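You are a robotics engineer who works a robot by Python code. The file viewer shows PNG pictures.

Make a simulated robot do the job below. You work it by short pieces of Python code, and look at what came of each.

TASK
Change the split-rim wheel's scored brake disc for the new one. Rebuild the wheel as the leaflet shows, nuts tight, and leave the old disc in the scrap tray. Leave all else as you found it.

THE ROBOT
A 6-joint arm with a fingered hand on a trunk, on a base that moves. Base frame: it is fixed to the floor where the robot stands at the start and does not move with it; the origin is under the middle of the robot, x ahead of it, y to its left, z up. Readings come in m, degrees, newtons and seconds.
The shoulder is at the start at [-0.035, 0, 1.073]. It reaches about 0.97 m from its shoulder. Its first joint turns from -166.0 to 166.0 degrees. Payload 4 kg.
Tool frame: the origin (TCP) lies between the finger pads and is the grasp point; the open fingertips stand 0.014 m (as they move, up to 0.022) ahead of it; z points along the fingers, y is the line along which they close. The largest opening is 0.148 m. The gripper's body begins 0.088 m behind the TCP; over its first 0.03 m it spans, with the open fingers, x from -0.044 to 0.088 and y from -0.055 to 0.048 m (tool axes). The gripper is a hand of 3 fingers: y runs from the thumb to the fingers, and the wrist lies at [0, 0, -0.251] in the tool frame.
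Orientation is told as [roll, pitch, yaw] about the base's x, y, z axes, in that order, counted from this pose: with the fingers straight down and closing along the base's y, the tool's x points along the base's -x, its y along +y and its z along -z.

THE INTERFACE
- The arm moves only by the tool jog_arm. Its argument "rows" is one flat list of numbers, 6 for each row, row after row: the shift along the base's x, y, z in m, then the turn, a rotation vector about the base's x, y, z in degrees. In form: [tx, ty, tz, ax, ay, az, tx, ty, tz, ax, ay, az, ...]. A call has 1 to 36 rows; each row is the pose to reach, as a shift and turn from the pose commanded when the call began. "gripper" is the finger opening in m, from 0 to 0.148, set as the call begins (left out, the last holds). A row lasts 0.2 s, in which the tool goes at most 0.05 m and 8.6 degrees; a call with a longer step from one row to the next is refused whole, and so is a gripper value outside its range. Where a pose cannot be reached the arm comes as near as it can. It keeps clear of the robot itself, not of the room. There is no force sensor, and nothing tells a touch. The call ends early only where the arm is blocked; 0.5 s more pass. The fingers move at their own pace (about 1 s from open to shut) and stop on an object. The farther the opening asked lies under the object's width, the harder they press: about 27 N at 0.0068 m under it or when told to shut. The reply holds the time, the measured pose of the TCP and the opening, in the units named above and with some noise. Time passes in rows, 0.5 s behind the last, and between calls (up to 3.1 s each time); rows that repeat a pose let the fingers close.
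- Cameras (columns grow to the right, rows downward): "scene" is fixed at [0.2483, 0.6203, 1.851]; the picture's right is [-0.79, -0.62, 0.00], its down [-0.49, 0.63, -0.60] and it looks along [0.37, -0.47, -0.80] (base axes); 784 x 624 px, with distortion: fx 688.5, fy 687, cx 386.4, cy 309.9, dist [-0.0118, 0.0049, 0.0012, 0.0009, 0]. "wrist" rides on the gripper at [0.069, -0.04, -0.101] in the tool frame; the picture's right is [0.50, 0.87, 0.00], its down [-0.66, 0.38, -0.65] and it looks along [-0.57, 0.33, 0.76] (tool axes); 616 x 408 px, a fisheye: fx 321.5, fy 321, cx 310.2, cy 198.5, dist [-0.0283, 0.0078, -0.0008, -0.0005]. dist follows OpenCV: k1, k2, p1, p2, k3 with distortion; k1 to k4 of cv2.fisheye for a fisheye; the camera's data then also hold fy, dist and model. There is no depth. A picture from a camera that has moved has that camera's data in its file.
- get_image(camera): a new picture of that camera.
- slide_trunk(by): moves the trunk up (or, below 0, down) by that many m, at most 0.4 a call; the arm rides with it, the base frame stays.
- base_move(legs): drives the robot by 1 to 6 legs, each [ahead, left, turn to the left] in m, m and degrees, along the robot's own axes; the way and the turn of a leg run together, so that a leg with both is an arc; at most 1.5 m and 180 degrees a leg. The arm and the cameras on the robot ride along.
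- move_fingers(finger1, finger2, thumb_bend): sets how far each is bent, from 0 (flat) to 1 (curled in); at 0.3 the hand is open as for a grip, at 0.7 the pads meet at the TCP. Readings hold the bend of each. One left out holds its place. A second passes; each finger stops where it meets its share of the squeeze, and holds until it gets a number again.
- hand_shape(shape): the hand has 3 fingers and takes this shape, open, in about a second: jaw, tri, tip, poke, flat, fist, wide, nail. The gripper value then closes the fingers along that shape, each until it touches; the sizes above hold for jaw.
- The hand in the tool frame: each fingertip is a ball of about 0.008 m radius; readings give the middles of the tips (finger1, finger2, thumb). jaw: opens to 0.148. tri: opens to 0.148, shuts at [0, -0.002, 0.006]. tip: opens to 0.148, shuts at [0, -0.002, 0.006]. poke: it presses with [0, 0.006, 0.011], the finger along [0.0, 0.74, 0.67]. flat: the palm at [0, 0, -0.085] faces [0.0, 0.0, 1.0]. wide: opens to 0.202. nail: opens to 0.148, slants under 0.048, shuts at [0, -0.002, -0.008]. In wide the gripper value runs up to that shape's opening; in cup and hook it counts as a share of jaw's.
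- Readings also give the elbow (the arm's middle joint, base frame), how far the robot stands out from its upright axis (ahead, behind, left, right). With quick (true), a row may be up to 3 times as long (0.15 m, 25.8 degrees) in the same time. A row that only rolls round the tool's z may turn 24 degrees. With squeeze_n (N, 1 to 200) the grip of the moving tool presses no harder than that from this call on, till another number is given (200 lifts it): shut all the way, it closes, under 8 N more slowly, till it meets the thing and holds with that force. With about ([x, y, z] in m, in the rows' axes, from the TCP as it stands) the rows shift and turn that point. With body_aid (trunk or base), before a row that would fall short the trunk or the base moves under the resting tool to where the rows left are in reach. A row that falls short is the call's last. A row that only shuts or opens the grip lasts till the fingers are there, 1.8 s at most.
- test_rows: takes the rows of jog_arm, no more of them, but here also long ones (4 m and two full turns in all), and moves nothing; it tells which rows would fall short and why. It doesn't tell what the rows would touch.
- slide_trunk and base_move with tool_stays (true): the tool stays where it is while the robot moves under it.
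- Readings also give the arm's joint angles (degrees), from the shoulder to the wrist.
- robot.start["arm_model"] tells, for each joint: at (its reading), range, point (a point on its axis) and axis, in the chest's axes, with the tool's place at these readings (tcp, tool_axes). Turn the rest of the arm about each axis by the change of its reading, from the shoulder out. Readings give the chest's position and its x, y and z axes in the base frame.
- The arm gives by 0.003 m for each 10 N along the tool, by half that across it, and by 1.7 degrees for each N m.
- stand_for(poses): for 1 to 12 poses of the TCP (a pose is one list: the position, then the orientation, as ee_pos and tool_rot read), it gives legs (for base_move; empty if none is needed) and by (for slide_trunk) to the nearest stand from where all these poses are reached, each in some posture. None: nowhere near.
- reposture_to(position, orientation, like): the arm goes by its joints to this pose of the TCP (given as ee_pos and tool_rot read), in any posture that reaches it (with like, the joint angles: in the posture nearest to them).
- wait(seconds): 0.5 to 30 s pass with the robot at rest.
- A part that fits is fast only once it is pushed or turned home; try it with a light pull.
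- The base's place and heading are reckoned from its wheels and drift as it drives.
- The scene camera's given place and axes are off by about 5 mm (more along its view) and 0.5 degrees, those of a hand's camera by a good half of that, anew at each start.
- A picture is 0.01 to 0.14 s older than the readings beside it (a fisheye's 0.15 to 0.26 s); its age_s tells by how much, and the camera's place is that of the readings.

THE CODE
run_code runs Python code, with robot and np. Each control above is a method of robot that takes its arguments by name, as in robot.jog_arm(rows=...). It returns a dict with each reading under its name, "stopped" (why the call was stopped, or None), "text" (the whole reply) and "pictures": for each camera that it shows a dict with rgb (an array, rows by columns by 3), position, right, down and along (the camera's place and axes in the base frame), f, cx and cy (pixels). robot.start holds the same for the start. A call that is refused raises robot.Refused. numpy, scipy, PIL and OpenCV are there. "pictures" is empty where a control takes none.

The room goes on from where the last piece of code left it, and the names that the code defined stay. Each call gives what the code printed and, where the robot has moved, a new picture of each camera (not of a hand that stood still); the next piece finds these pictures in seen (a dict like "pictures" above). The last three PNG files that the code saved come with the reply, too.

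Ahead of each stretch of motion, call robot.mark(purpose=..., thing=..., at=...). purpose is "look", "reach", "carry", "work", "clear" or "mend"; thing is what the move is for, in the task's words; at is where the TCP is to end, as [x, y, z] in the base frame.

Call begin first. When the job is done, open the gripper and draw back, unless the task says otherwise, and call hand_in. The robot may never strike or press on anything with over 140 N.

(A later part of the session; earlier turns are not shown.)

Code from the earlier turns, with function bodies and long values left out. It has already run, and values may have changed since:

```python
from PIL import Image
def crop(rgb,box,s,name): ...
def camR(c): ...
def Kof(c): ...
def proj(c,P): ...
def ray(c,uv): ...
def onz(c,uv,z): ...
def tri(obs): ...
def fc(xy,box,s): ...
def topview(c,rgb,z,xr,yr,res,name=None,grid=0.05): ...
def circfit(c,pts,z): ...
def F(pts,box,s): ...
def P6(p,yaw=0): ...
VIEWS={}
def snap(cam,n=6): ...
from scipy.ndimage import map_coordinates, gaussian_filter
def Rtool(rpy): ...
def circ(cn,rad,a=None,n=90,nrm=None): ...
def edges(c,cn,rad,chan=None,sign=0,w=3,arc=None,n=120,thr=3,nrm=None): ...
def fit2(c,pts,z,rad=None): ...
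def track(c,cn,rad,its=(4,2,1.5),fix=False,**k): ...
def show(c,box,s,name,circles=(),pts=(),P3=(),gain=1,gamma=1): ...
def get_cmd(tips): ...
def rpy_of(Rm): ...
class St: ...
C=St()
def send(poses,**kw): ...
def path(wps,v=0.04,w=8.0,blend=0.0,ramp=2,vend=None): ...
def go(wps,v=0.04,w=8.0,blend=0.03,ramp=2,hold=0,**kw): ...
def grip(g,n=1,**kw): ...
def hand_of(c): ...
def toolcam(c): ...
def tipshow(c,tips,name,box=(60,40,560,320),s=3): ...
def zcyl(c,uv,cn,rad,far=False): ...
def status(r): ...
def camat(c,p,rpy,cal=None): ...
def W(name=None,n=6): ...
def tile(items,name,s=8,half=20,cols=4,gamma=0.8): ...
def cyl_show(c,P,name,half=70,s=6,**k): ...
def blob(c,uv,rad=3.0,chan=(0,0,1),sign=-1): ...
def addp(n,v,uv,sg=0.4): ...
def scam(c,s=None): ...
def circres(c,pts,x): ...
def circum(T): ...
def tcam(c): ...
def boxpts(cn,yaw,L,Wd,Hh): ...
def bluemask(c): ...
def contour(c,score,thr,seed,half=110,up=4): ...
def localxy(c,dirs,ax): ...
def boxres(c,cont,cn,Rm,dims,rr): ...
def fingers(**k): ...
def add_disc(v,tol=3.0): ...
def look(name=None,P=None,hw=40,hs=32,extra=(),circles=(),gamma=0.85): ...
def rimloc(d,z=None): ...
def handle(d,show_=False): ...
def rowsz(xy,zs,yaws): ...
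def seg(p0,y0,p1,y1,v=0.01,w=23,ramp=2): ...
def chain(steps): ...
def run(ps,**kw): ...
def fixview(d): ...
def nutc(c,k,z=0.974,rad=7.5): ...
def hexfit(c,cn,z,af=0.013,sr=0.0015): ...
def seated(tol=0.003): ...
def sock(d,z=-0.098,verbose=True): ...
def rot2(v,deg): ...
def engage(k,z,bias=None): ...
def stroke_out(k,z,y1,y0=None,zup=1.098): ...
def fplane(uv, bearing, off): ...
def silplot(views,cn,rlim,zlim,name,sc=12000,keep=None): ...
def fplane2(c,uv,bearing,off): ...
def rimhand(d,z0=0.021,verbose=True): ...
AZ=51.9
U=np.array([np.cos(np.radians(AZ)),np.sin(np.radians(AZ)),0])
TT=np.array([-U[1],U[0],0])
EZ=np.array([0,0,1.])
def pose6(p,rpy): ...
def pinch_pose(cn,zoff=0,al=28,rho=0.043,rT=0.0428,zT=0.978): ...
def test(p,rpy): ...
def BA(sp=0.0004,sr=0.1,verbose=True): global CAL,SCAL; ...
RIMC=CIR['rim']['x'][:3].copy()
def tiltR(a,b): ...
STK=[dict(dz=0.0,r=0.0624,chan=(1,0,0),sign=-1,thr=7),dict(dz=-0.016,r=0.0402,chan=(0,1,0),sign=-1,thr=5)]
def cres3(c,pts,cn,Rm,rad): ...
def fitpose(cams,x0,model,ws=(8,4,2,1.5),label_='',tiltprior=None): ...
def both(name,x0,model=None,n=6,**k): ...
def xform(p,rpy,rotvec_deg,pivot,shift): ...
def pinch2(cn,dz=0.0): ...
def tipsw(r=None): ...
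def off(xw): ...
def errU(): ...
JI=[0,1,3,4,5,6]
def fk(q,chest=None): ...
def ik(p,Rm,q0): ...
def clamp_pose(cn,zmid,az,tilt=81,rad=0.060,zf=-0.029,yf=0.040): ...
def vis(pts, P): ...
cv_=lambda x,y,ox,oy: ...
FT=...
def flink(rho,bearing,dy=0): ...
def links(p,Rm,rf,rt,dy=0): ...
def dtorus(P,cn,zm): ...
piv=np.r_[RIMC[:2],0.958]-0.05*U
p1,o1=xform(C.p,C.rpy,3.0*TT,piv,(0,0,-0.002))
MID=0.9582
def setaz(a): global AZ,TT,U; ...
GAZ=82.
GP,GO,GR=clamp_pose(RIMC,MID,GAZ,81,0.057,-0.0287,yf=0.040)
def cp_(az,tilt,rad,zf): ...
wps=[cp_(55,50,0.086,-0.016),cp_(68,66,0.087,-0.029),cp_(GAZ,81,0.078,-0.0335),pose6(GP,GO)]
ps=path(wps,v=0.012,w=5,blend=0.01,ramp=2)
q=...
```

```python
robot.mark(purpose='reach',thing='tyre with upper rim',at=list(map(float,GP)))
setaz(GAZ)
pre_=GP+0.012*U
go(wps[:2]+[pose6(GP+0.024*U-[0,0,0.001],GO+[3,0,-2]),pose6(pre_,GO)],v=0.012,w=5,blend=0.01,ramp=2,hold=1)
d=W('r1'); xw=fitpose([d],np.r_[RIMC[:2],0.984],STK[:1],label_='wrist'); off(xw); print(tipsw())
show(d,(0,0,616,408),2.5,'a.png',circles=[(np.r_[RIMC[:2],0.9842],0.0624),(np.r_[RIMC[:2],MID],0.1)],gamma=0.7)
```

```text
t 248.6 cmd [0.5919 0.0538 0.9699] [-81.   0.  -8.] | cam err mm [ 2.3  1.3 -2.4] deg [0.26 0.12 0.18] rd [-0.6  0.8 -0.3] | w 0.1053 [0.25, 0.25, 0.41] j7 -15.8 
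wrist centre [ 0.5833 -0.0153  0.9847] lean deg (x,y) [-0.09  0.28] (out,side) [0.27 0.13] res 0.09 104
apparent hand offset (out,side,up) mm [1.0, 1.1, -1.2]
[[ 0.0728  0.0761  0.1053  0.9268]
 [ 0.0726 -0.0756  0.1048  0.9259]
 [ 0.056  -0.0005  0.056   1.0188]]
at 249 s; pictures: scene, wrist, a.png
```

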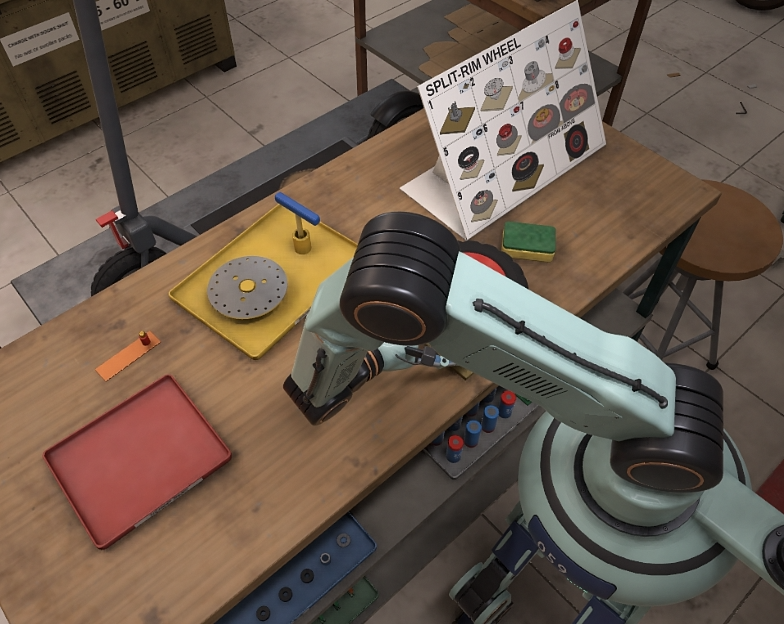

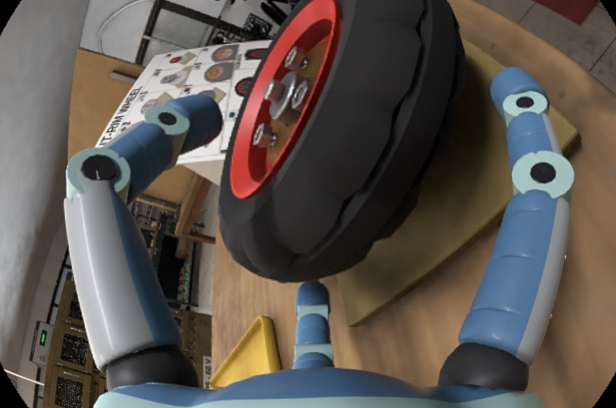

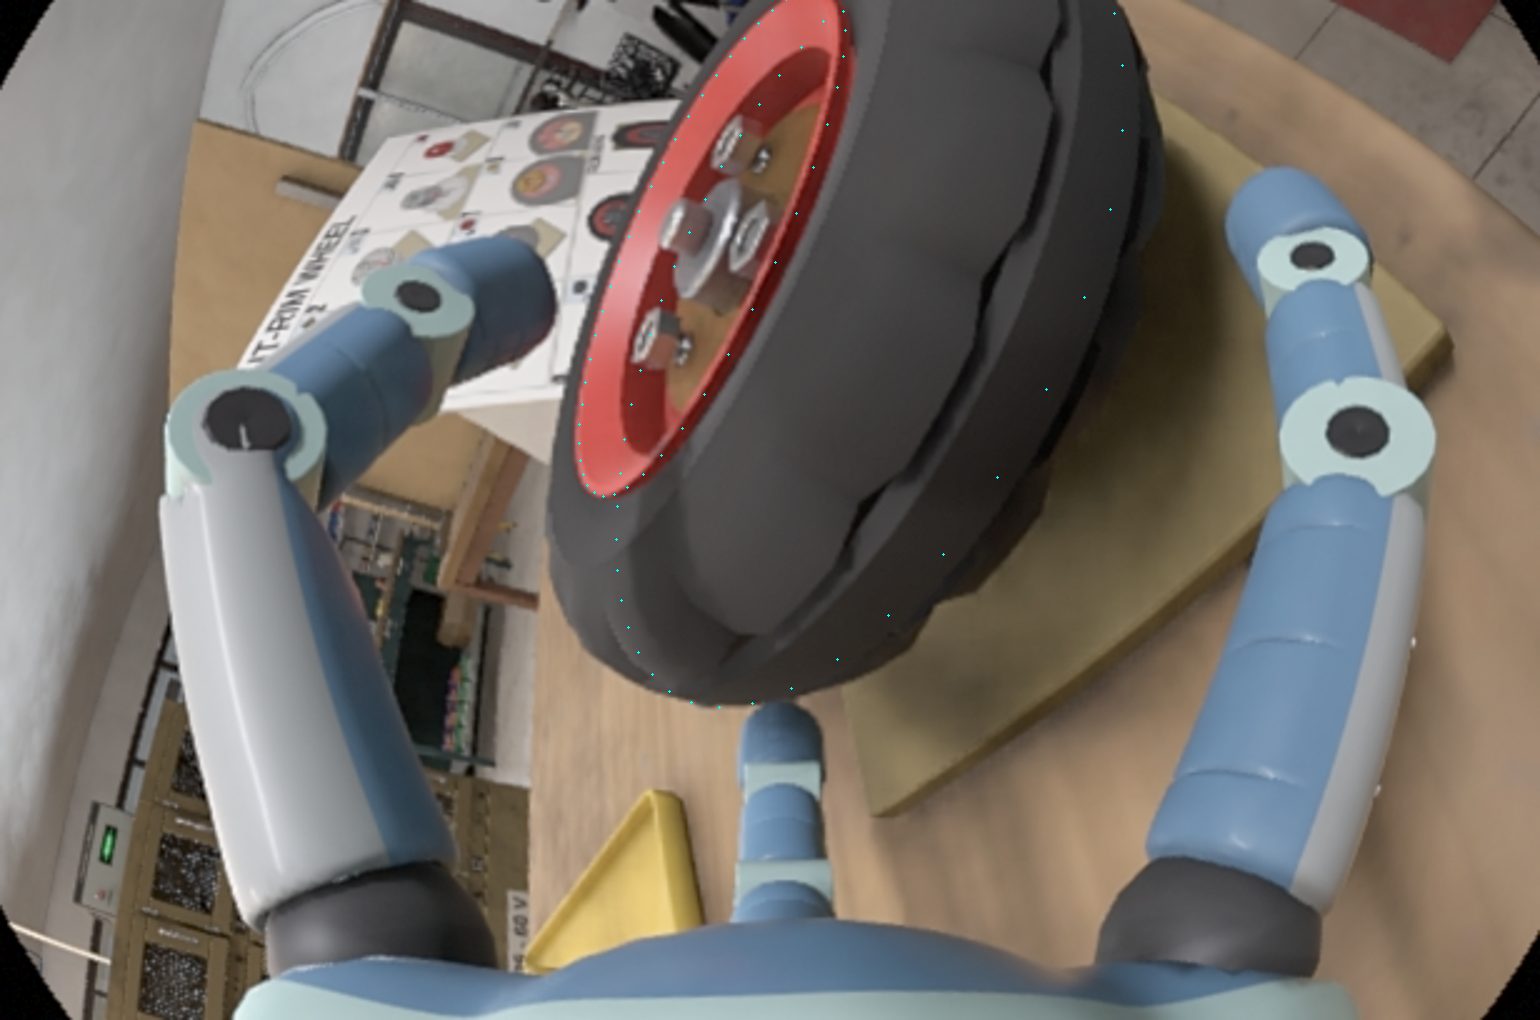

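```python
GP2=GP-0.003*U-0.0008*TT
go([pose6(GP2,GO)],v=0.006,ramp=1,hold=2)
d=W('r2',8); xw0=fitpose([d],np.r_[RIMC[:2],0.984],STK[:1],label_='wrist'); off(xw0); print(tipsw())
r=fingers(finger1=0.36,finger2=0.36,thumb_bend=0.80)
d=W('r3'); xw=fitpose([d],np.r_[RIMC[:2],0.984],STK[:1],label_='wrist'); off(xw); print(tipsw()); errU()
show(d,(0,0,616,408),2.5,'a.png',circles=[(np.r_[RIMC[:2],0.9842],0.0624)],gamma=0.7)
```

```text
t 249.7 cmd [0.5906 0.0388 0.9699] [-81.   0.  -8.] | cam err mm [ 1.5  1.9 -2.3] deg [0.31 0.15 0.1 ] rd [ 0.7  1.  -1.5] | w 0.1053 [0.25, 0.25, 0.41] j7 -15.2 
wrist centre [ 0.5828 -0.0148  0.9848] lean deg (x,y) [-0.14  0.47] (out,side) [0.45 0.2 ] res 0.08 108
apparent hand offset (out,side,up) mm [0.6, 0.5, -1.2]
[[ 0.0578  0.0753  0.0949  0.9268]
 [ 0.0576 -0.0764  0.0957  0.9259]
 [ 0.041  -0.0013  0.041   1.0188]]
t 251.0 cmd [0.5906 0.0388 0.9699] [-81.   0.  -8.] | cam err mm [ 1.4  1.6 -0.7] deg [0.48 0.09 0.05] rd [-1.2 -0.  -1.5] | w 0.0638 [0.35, 0.34, 0.67] j7 -15.3 
[[0.0618, 0.0385, 0.0055], [-0.0643, 0.0391, 0.0046], [0.0, -0.0096, 0.0035]]
wrist centre [ 0.5833 -0.0148  0.9846] lean deg (x,y) [-0.02  0.54] (out,side) [0.53 0.09] res 0.08 89
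apparent hand offset (out,side,up) mm [0.4, 1.0, -1.1]
[[ 0.0543  0.061   0.0816  0.9311]
 [ 0.0552 -0.0651  0.0854  0.9306]
 [ 0.0487 -0.0008  0.0487  0.9789]]
err (out,side,up): cam [ 1.7 -1.1 -0.7] rd [-0.2  1.2 -1.5] roll rd 0.3
at 251 s; pictures: scene, wrist, a.png
```

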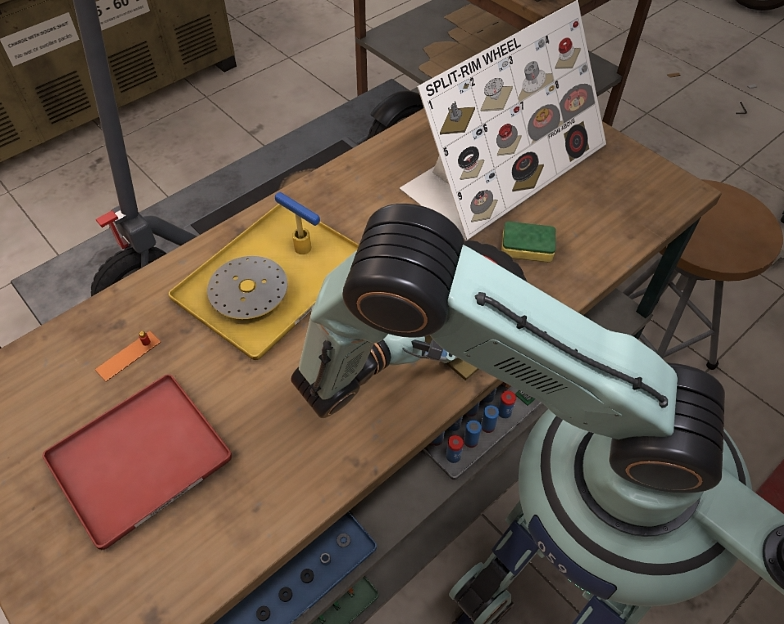

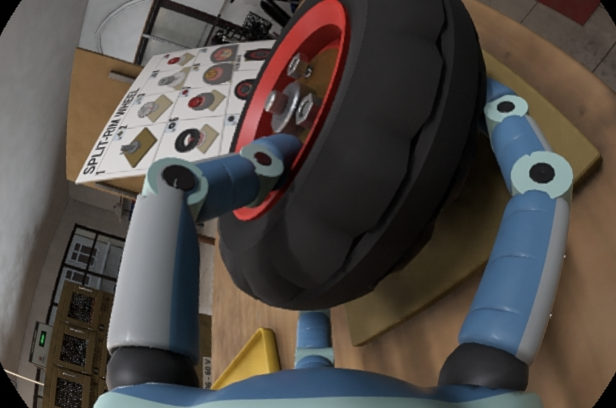

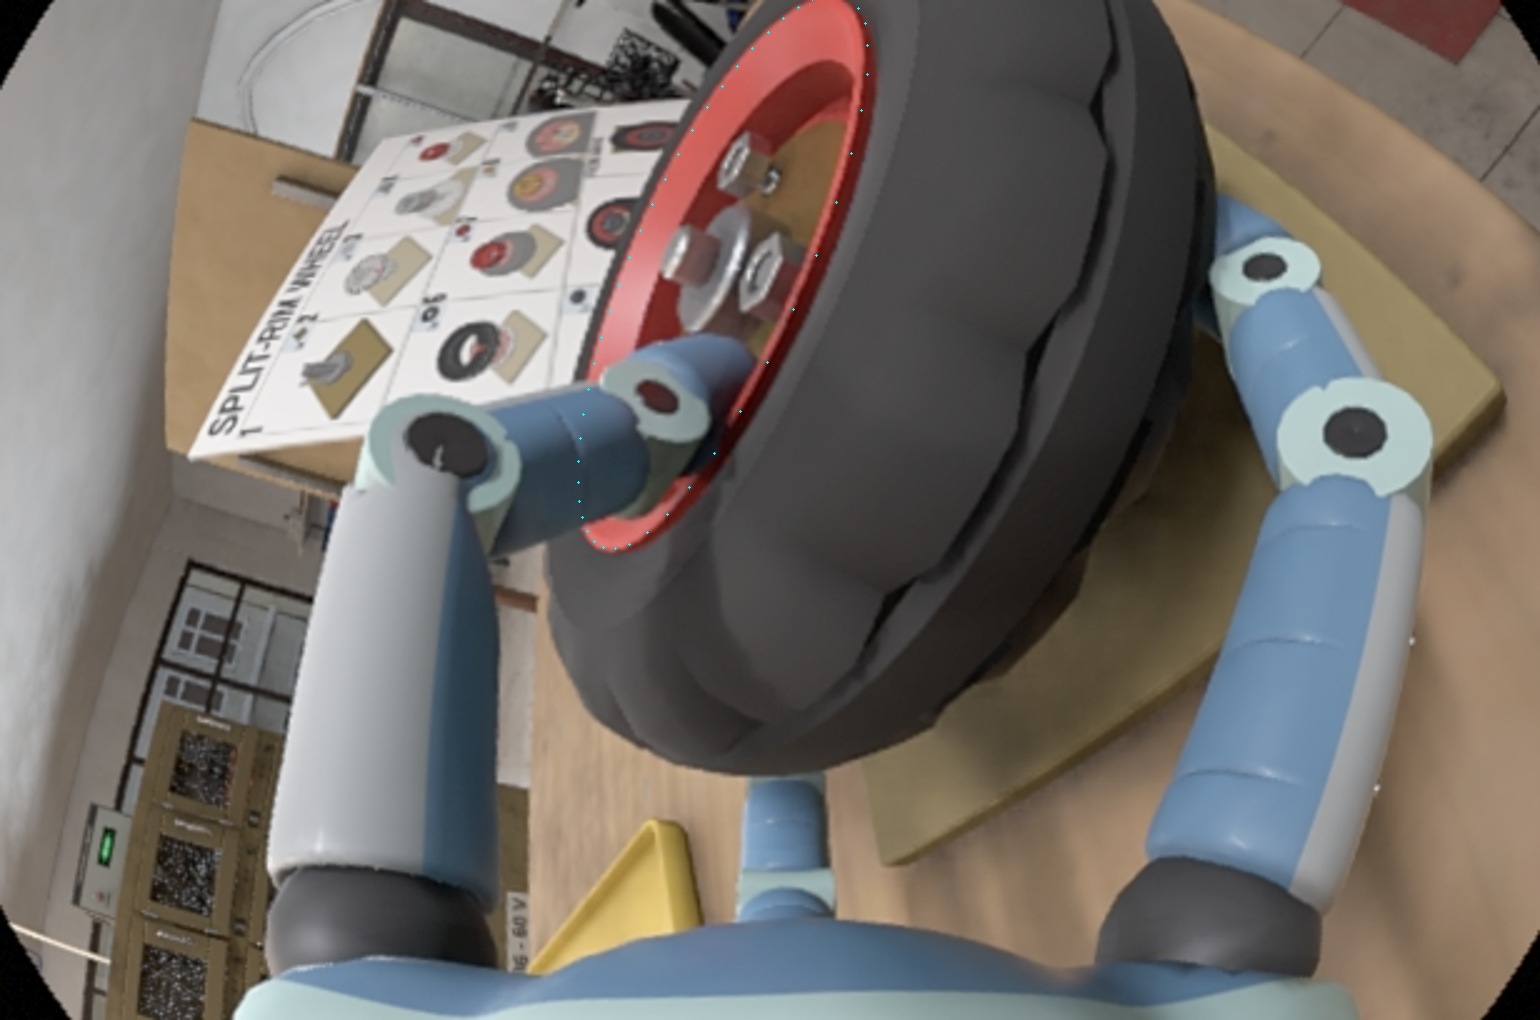

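```python
robot.mark(purpose='carry',thing='tyre with upper rim, ring and nuts',at=[0.53,0.44,0.918])
XW0=xw0.copy()
def lift(dz,drot=0.,du=0.,dt=0.,hold=2,v=0.003):
    p1,o1=xform(C.p,C.rpy,drot*TT,C.p,dz*EZ+du*U+dt*TT); go([pose6(p1,o1)],v=v,w=1.0,ramp=1,hold=hold)
lift(0.005,1.0)
d=W('r4'); xw=fitpose([d],np.r_[RIMC[:2],0.988],STK[:1],label_='wrist'); off(xw); print(tipsw()); errU(); print(C.r['fingertips'])
show(d,(150,0,450,300),4,'a.png',P3=[np.r_[RIMC[:2],0.9863]],gamma=0.7)
```

```text
t 252.1 cmd [0.5906 0.0388 0.9749] [-82.   0.  -8.] | cam err mm [ 1.4 -0.1 -2.9] deg [ 0.73  0.15 -0.02] rd [-0.4 -1.2 -1. ] | w 0.0647 [0.34, 0.34, 0.68] j7 -15.5 
wrist centre [ 0.5827 -0.0135  0.9857] lean deg (x,y) [-0.18  0.7 ] (out,side) [0.67 0.28] res 0.08 91
apparent hand offset (out,side,up) mm [-0.7, 0.2, -2.2]
[[ 0.0541  0.0628  0.0829  0.9352]
 [ 0.0538 -0.0646  0.0841  0.936 ]
 [ 0.0478 -0.0007  0.0478  0.9835]]
err (out,side,up): cam [ 0.1 -1.4 -2.9] rd [-1.3  0.2 -1. ] roll rd 0.7
[[0.0636, 0.0394, 0.0051], [-0.0638, 0.0386, 0.0053], [0.0001, -0.0093, 0.0046]]
at 252 s; pictures: scene, wrist, a.png
```

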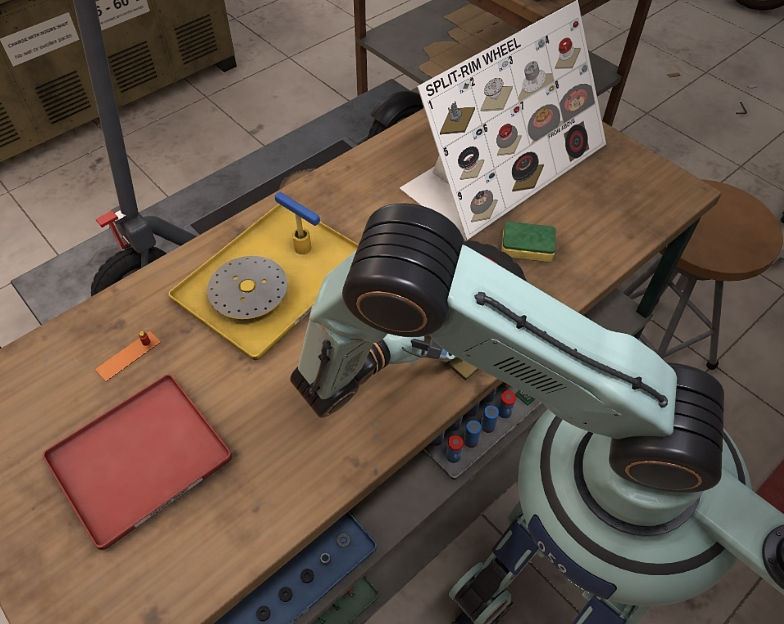

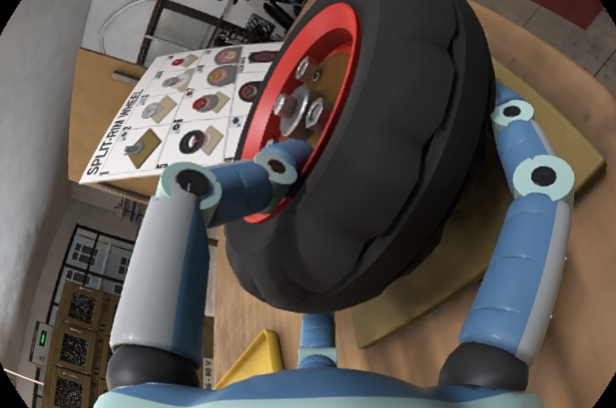

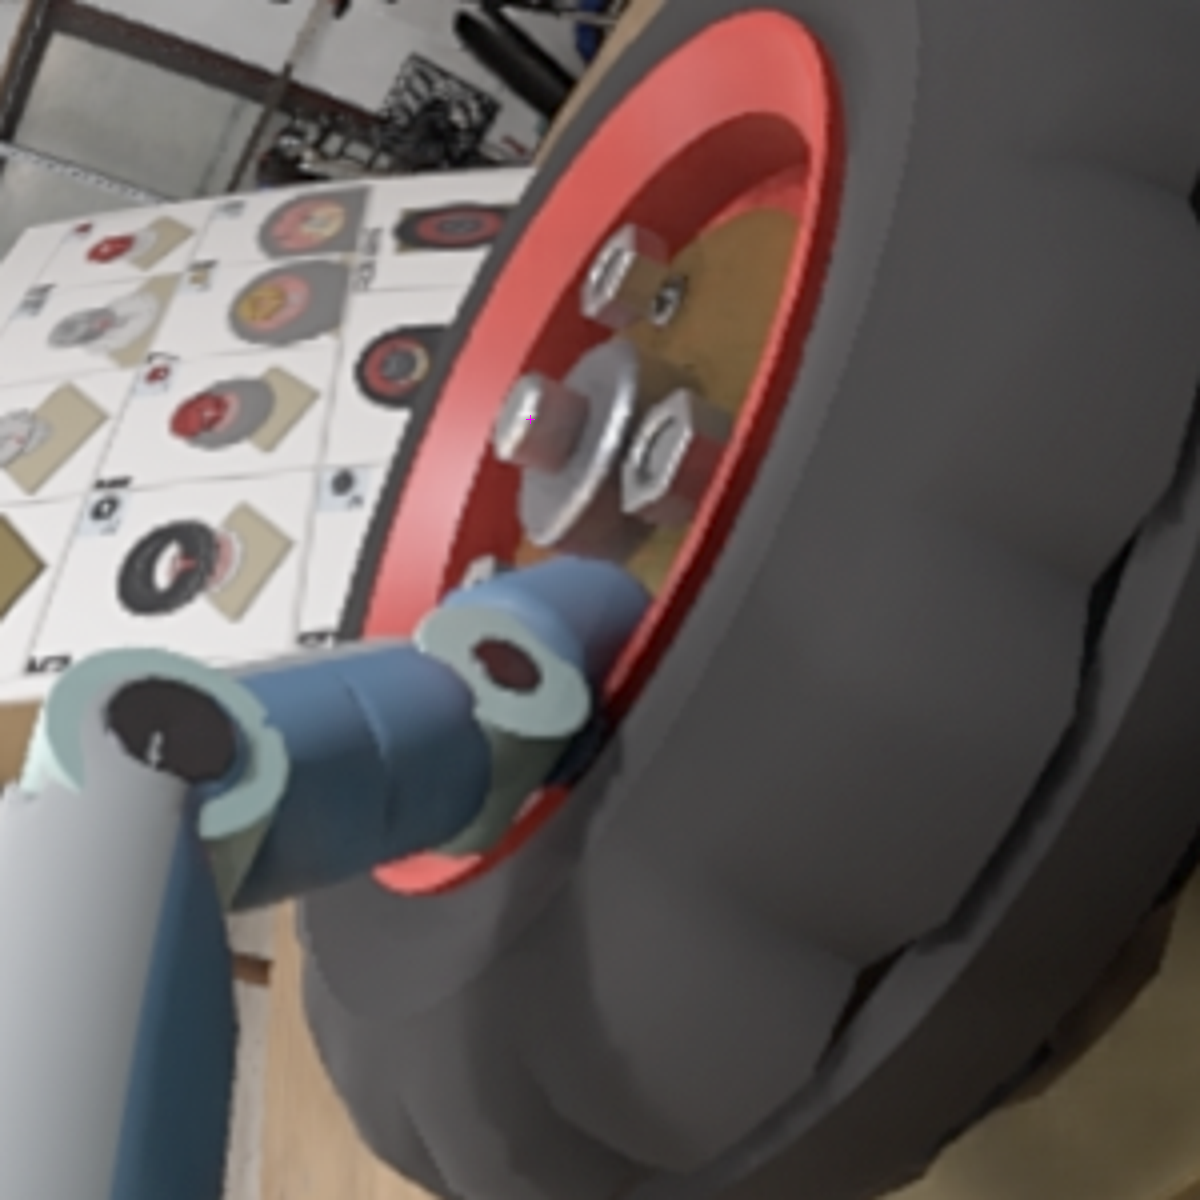

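```python
g=robot.get_image(camera='wrist'); print(g.keys()); print(g['text'])
A=[(255*(VIEWS[k]['rgb']/255)**0.7).astype(np.uint8) for k in ('r3','r4')]
ov=np.dstack([A[0].mean(2),A[1].mean(2),A[1].mean(2)]).astype(np.uint8)
Image.fromarray(ov).resize((1848,1224),Image.BICUBIC).save('a.png')
```

```text
dict_keys(['stopped', 'text', 'taken', 'pictures'])
taken
at 252 s; pictures: a.png
```

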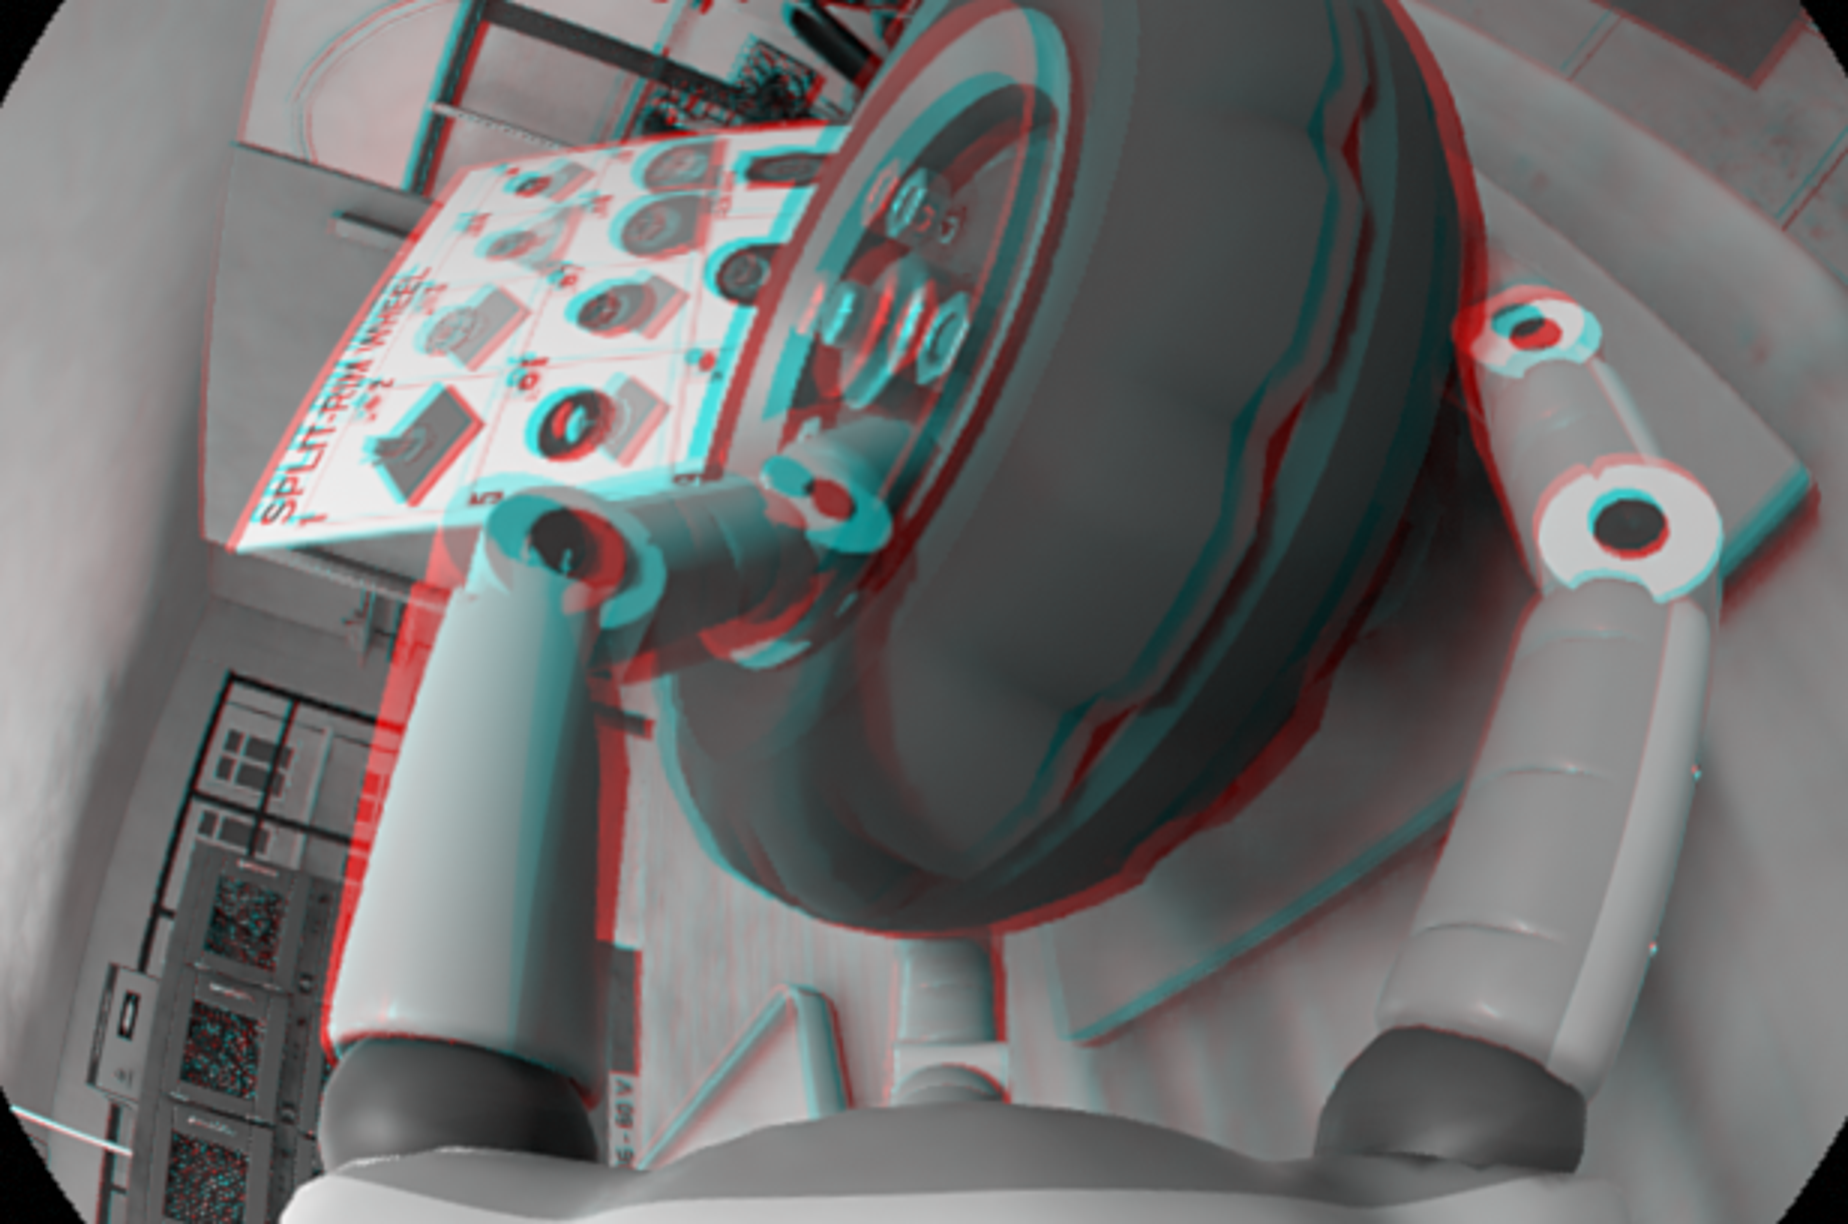

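```python
lift(0.007,1.0)
d=W('r5'); xw=fitpose([d],np.r_[RIMC[:2],0.991],STK[:1],label_='wrist'); off(xw); print(tipsw()); errU(); print(C.r['fingertips'])
show(d,(150,0,450,300),4,'a.png',P3=[np.r_[RIMC[:2],0.9863]],gamma=0.7)
```

```text
t 253.6 cmd [0.5906 0.0388 0.9819] [-83.   0.  -8.] | cam err mm [ 1.7  0.6 -1. ] deg [ 0.43  0.08 -0.15] rd [ 0.4  0.8 -1.5] | w 0.0647 [0.34, 0.34, 0.68] j7 -15.7 
wrist centre [ 0.5825 -0.0147  0.9942] lean deg (x,y) [-0.41 -0.46] (out,side) [-0.51  0.34] res 0.08 91
apparent hand offset (out,side,up) mm [0.5, 0.3, -10.6]
[[ 0.0532  0.0624  0.082   0.943 ]
 [ 0.0531 -0.0646  0.0836  0.943 ]
 [ 0.0475 -0.001   0.0475  0.9915]]
err (out,side,up): cam [ 0.9 -1.6 -1. ] rd [ 0.8 -0.3 -1.5] roll rd 0.5
[[0.0632, 0.0386, 0.0052], [-0.0638, 0.0386, 0.0053], [-0.0002, -0.0102, 0.005]]
at 254 s; pictures: scene, wrist, a.png
```

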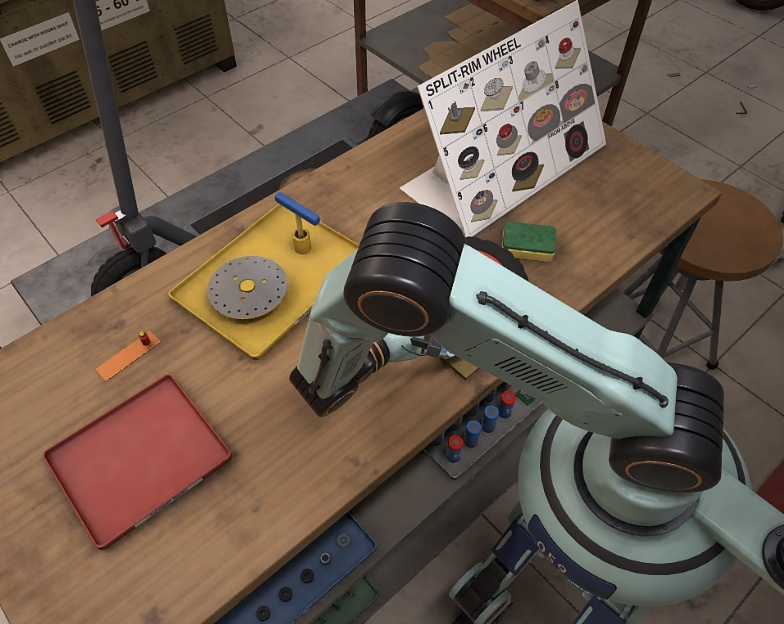

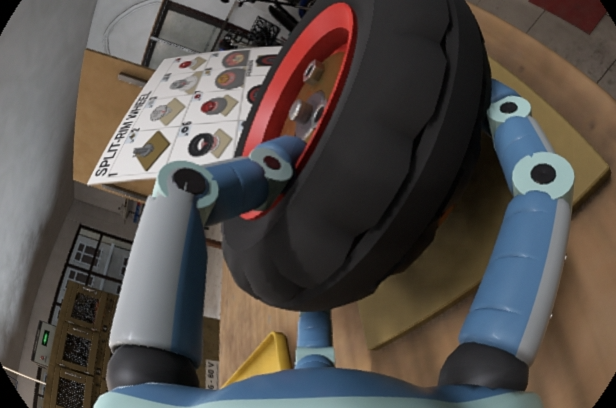

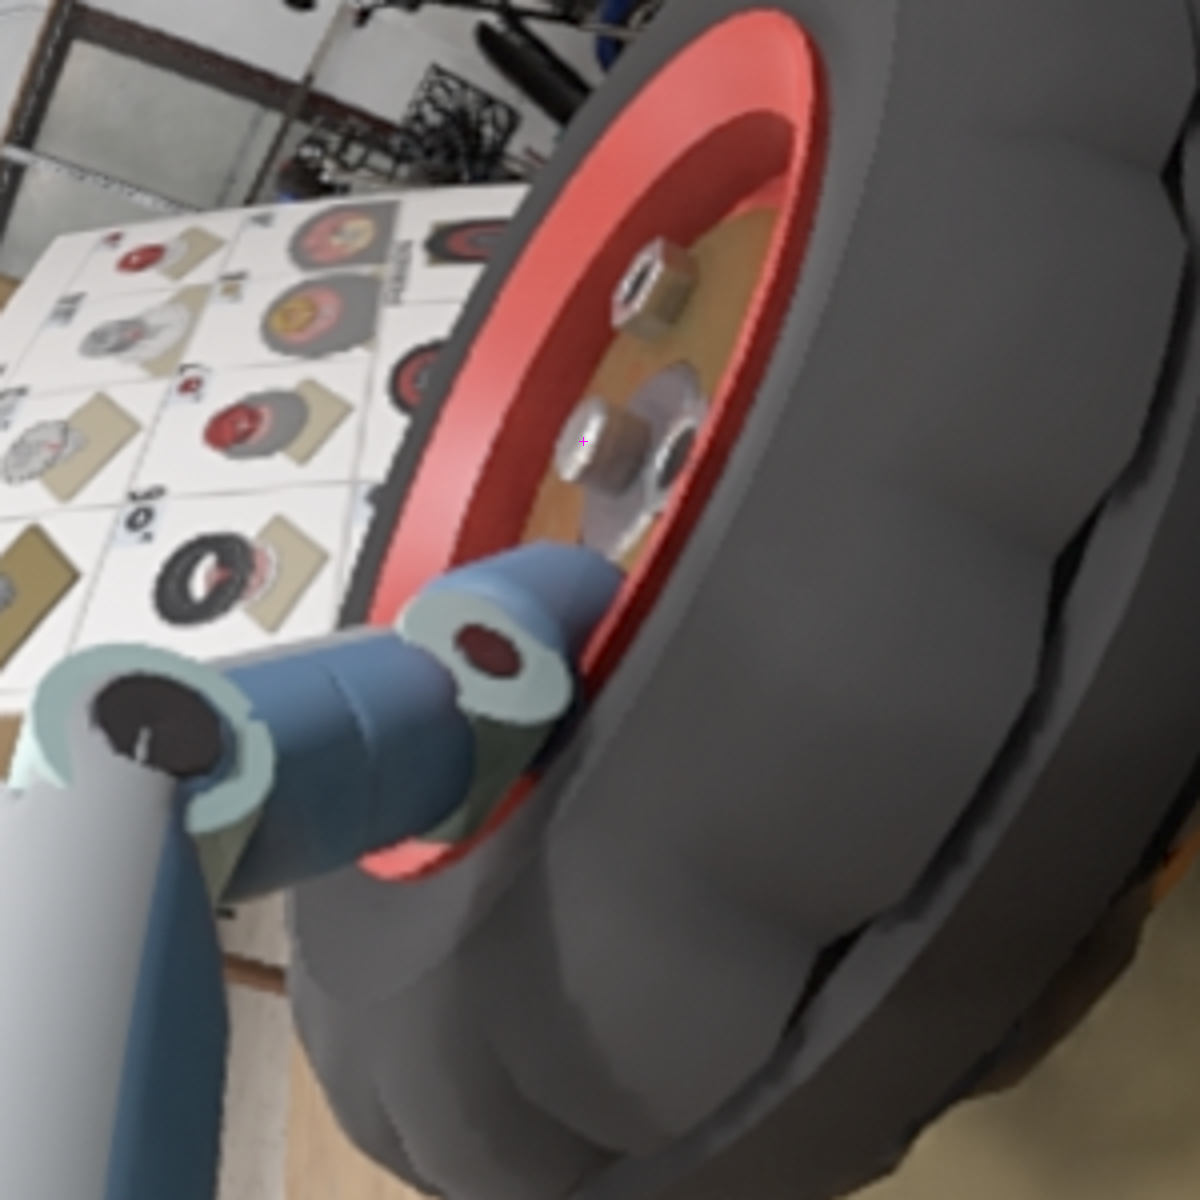

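```python
lift(0.006,1.2,hold=2)
d=W('r6',10); xw=fitpose([d],np.r_[RIMC[:2],1.001],STK[:1],label_='wrist'); off(xw); print(tipsw()); errU(); print(C.r['fingertips'])
show(d,(150,0,450,300),4,'a.png',P3=[np.r_[RIMC[:2],0.9863]],gamma=0.7)
```

```text
t 254.5 cmd [0.5906 0.0388 0.9879] [-84.2  -0.   -8. ] | cam err mm [ 1.8 -0.7 -1. ] deg [0.09 0.42 0.06] rd [0.8 0.3 0.3] | w 0.0647 [0.34, 0.34, 0.68] j7 -15.8 
wrist centre [ 0.5826 -0.0146  1.001 ] lean deg (x,y) [-0.25  0.52] (out,side) [0.48 0.32] res 0.07 89
apparent hand offset (out,side,up) mm [0.3, 0.3, -17.5]
[[ 0.0524  0.0624  0.0815  0.949 ]
 [ 0.0523 -0.0646  0.0831  0.949 ]
 [ 0.0477 -0.001   0.0477  0.9976]]
err (out,side,up): cam [-0.4 -1.9 -1. ] rd [ 0.4 -0.7  0.3] roll rd 0.2
[[0.0632, 0.0386, 0.0052], [-0.0638, 0.0386, 0.0053], [-0.0002, -0.0102, 0.005]]
at 255 s; pictures: scene, wrist, a.png
```

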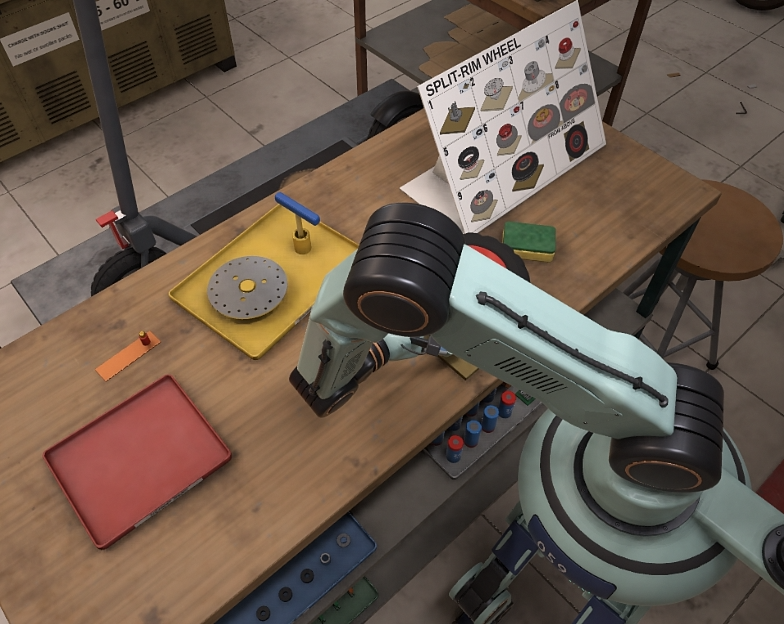

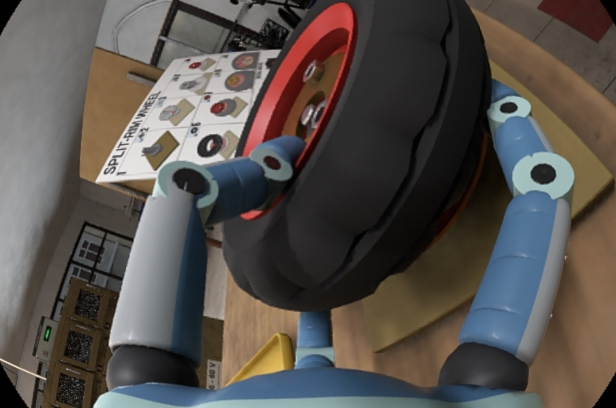

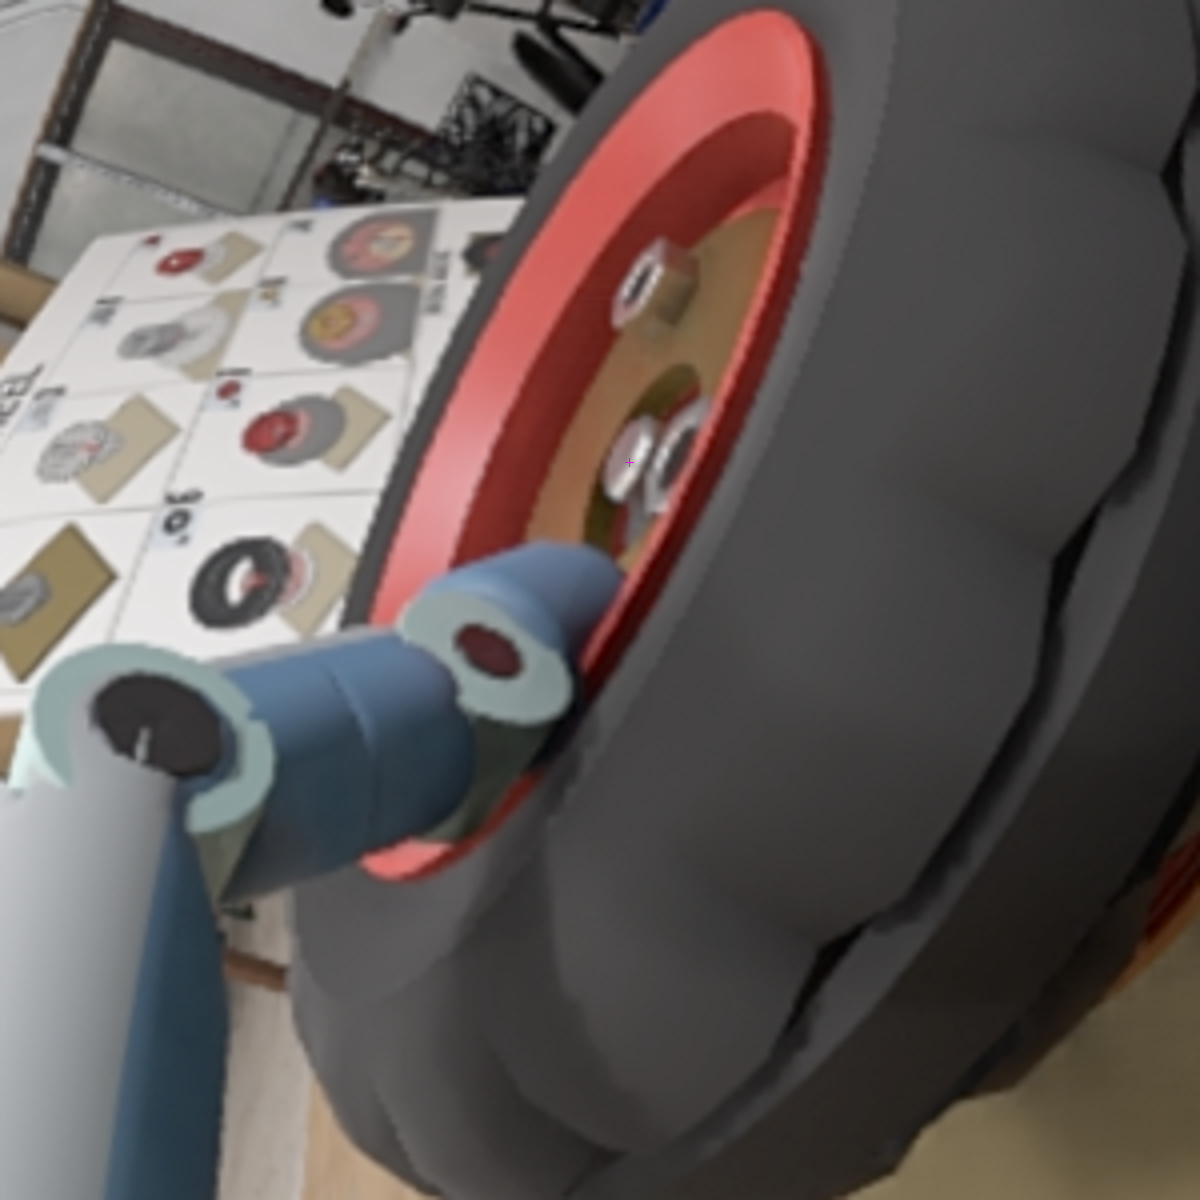

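```python
REF=dict(p=C.p.copy(),rpy=C.rpy.copy(),x=xw.copy(),view='r6')
INH=Rtool(C.rpy).T@(xw[:3]-C.p); print('rim centre in tool',INH)
s=scam(snap('scene',8))
E0=np.array([0.4777,0.0895,0.881]); E1=np.array([0.5652,0.5517,0.881]); ED=(E1-E0)/np.linalg.norm(E1-E0); EN=np.array([-ED[1],ED[0],0]); print(EN,np.degrees(np.arctan2(EN[1],EN[0])))
g=s['rgb'].astype(float)
offs=np.arange(-0.012,0.025,0.001)
for a0,a1 in ((0.24,0.30),(0.32,0.38),(0.40,0.46),(0.47,0.52)):
    pr=[]
    for o in offs:
        uv=proj(s,E0+np.linspace(a0,a1,40)[:,None]*ED+o*EN); pr.append(map_coordinates(g[...,0],[uv[:,1],uv[:,0]],order=1).mean())
    print(a0,np.int32(pr))
print((offs*1e3).round())
pk=E0+0.345*ED-0.038*EN
show(s,(200,400,420,620),5,'a.png',circles=[(pk+[0,0,0.024],0.1)],P3=[E0+np.linspace(0.2,0.55,8)[:,None]*ED]); print(pk)
```

```text
rim centre in tool [ 0.0005 -0.0185  0.0524]
[-0.9825  0.186   0.    ] 169.2800845070915
0.24 [139 140 140 140 139 137 136 134 134 134 135 136 134 126 113  97  79  68  65  64  63  63  63  65  63  50  30  20  19  19  20  21  23  25  27  30  34  37]
0.32 [157 155 154 152 150 149 148 148 147 147 147 148 148 143 126 108  91  77  72  72  73  72  72  74  74  63  37  21  18  18  18  18  19  20  22  25  27  30]
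0.4 [159 157 155 153 152 150 150 149 148 147 146 146 146 141 129 112  94  79  72  71  71  70  69  70  71  65  43  23  19  19  19  19  20  22  24  26  29  32]
0.47 [157 157 156 155 154 152 150 149 148 146 145 146 146 144 133 115  98  81  74  74  74  73  71  68  66  62  44  25  18  18  17  17  17  17  18  19  20  21]
[-12. -11. -10.  -9.  -8.  -7.  -6.  -5.  -4.  -3.  -2.  -1.   0.   1.   2.   3.   4.   5.   6.   7.   8.   9.  10.  11.  12.  13.  14.  15.  16.  17.  18.
  19.  20.  21.  22.  23.  24.  25.]
[0.5792 0.4214 0.881 ]
at 255 s; pictures: a.png
```

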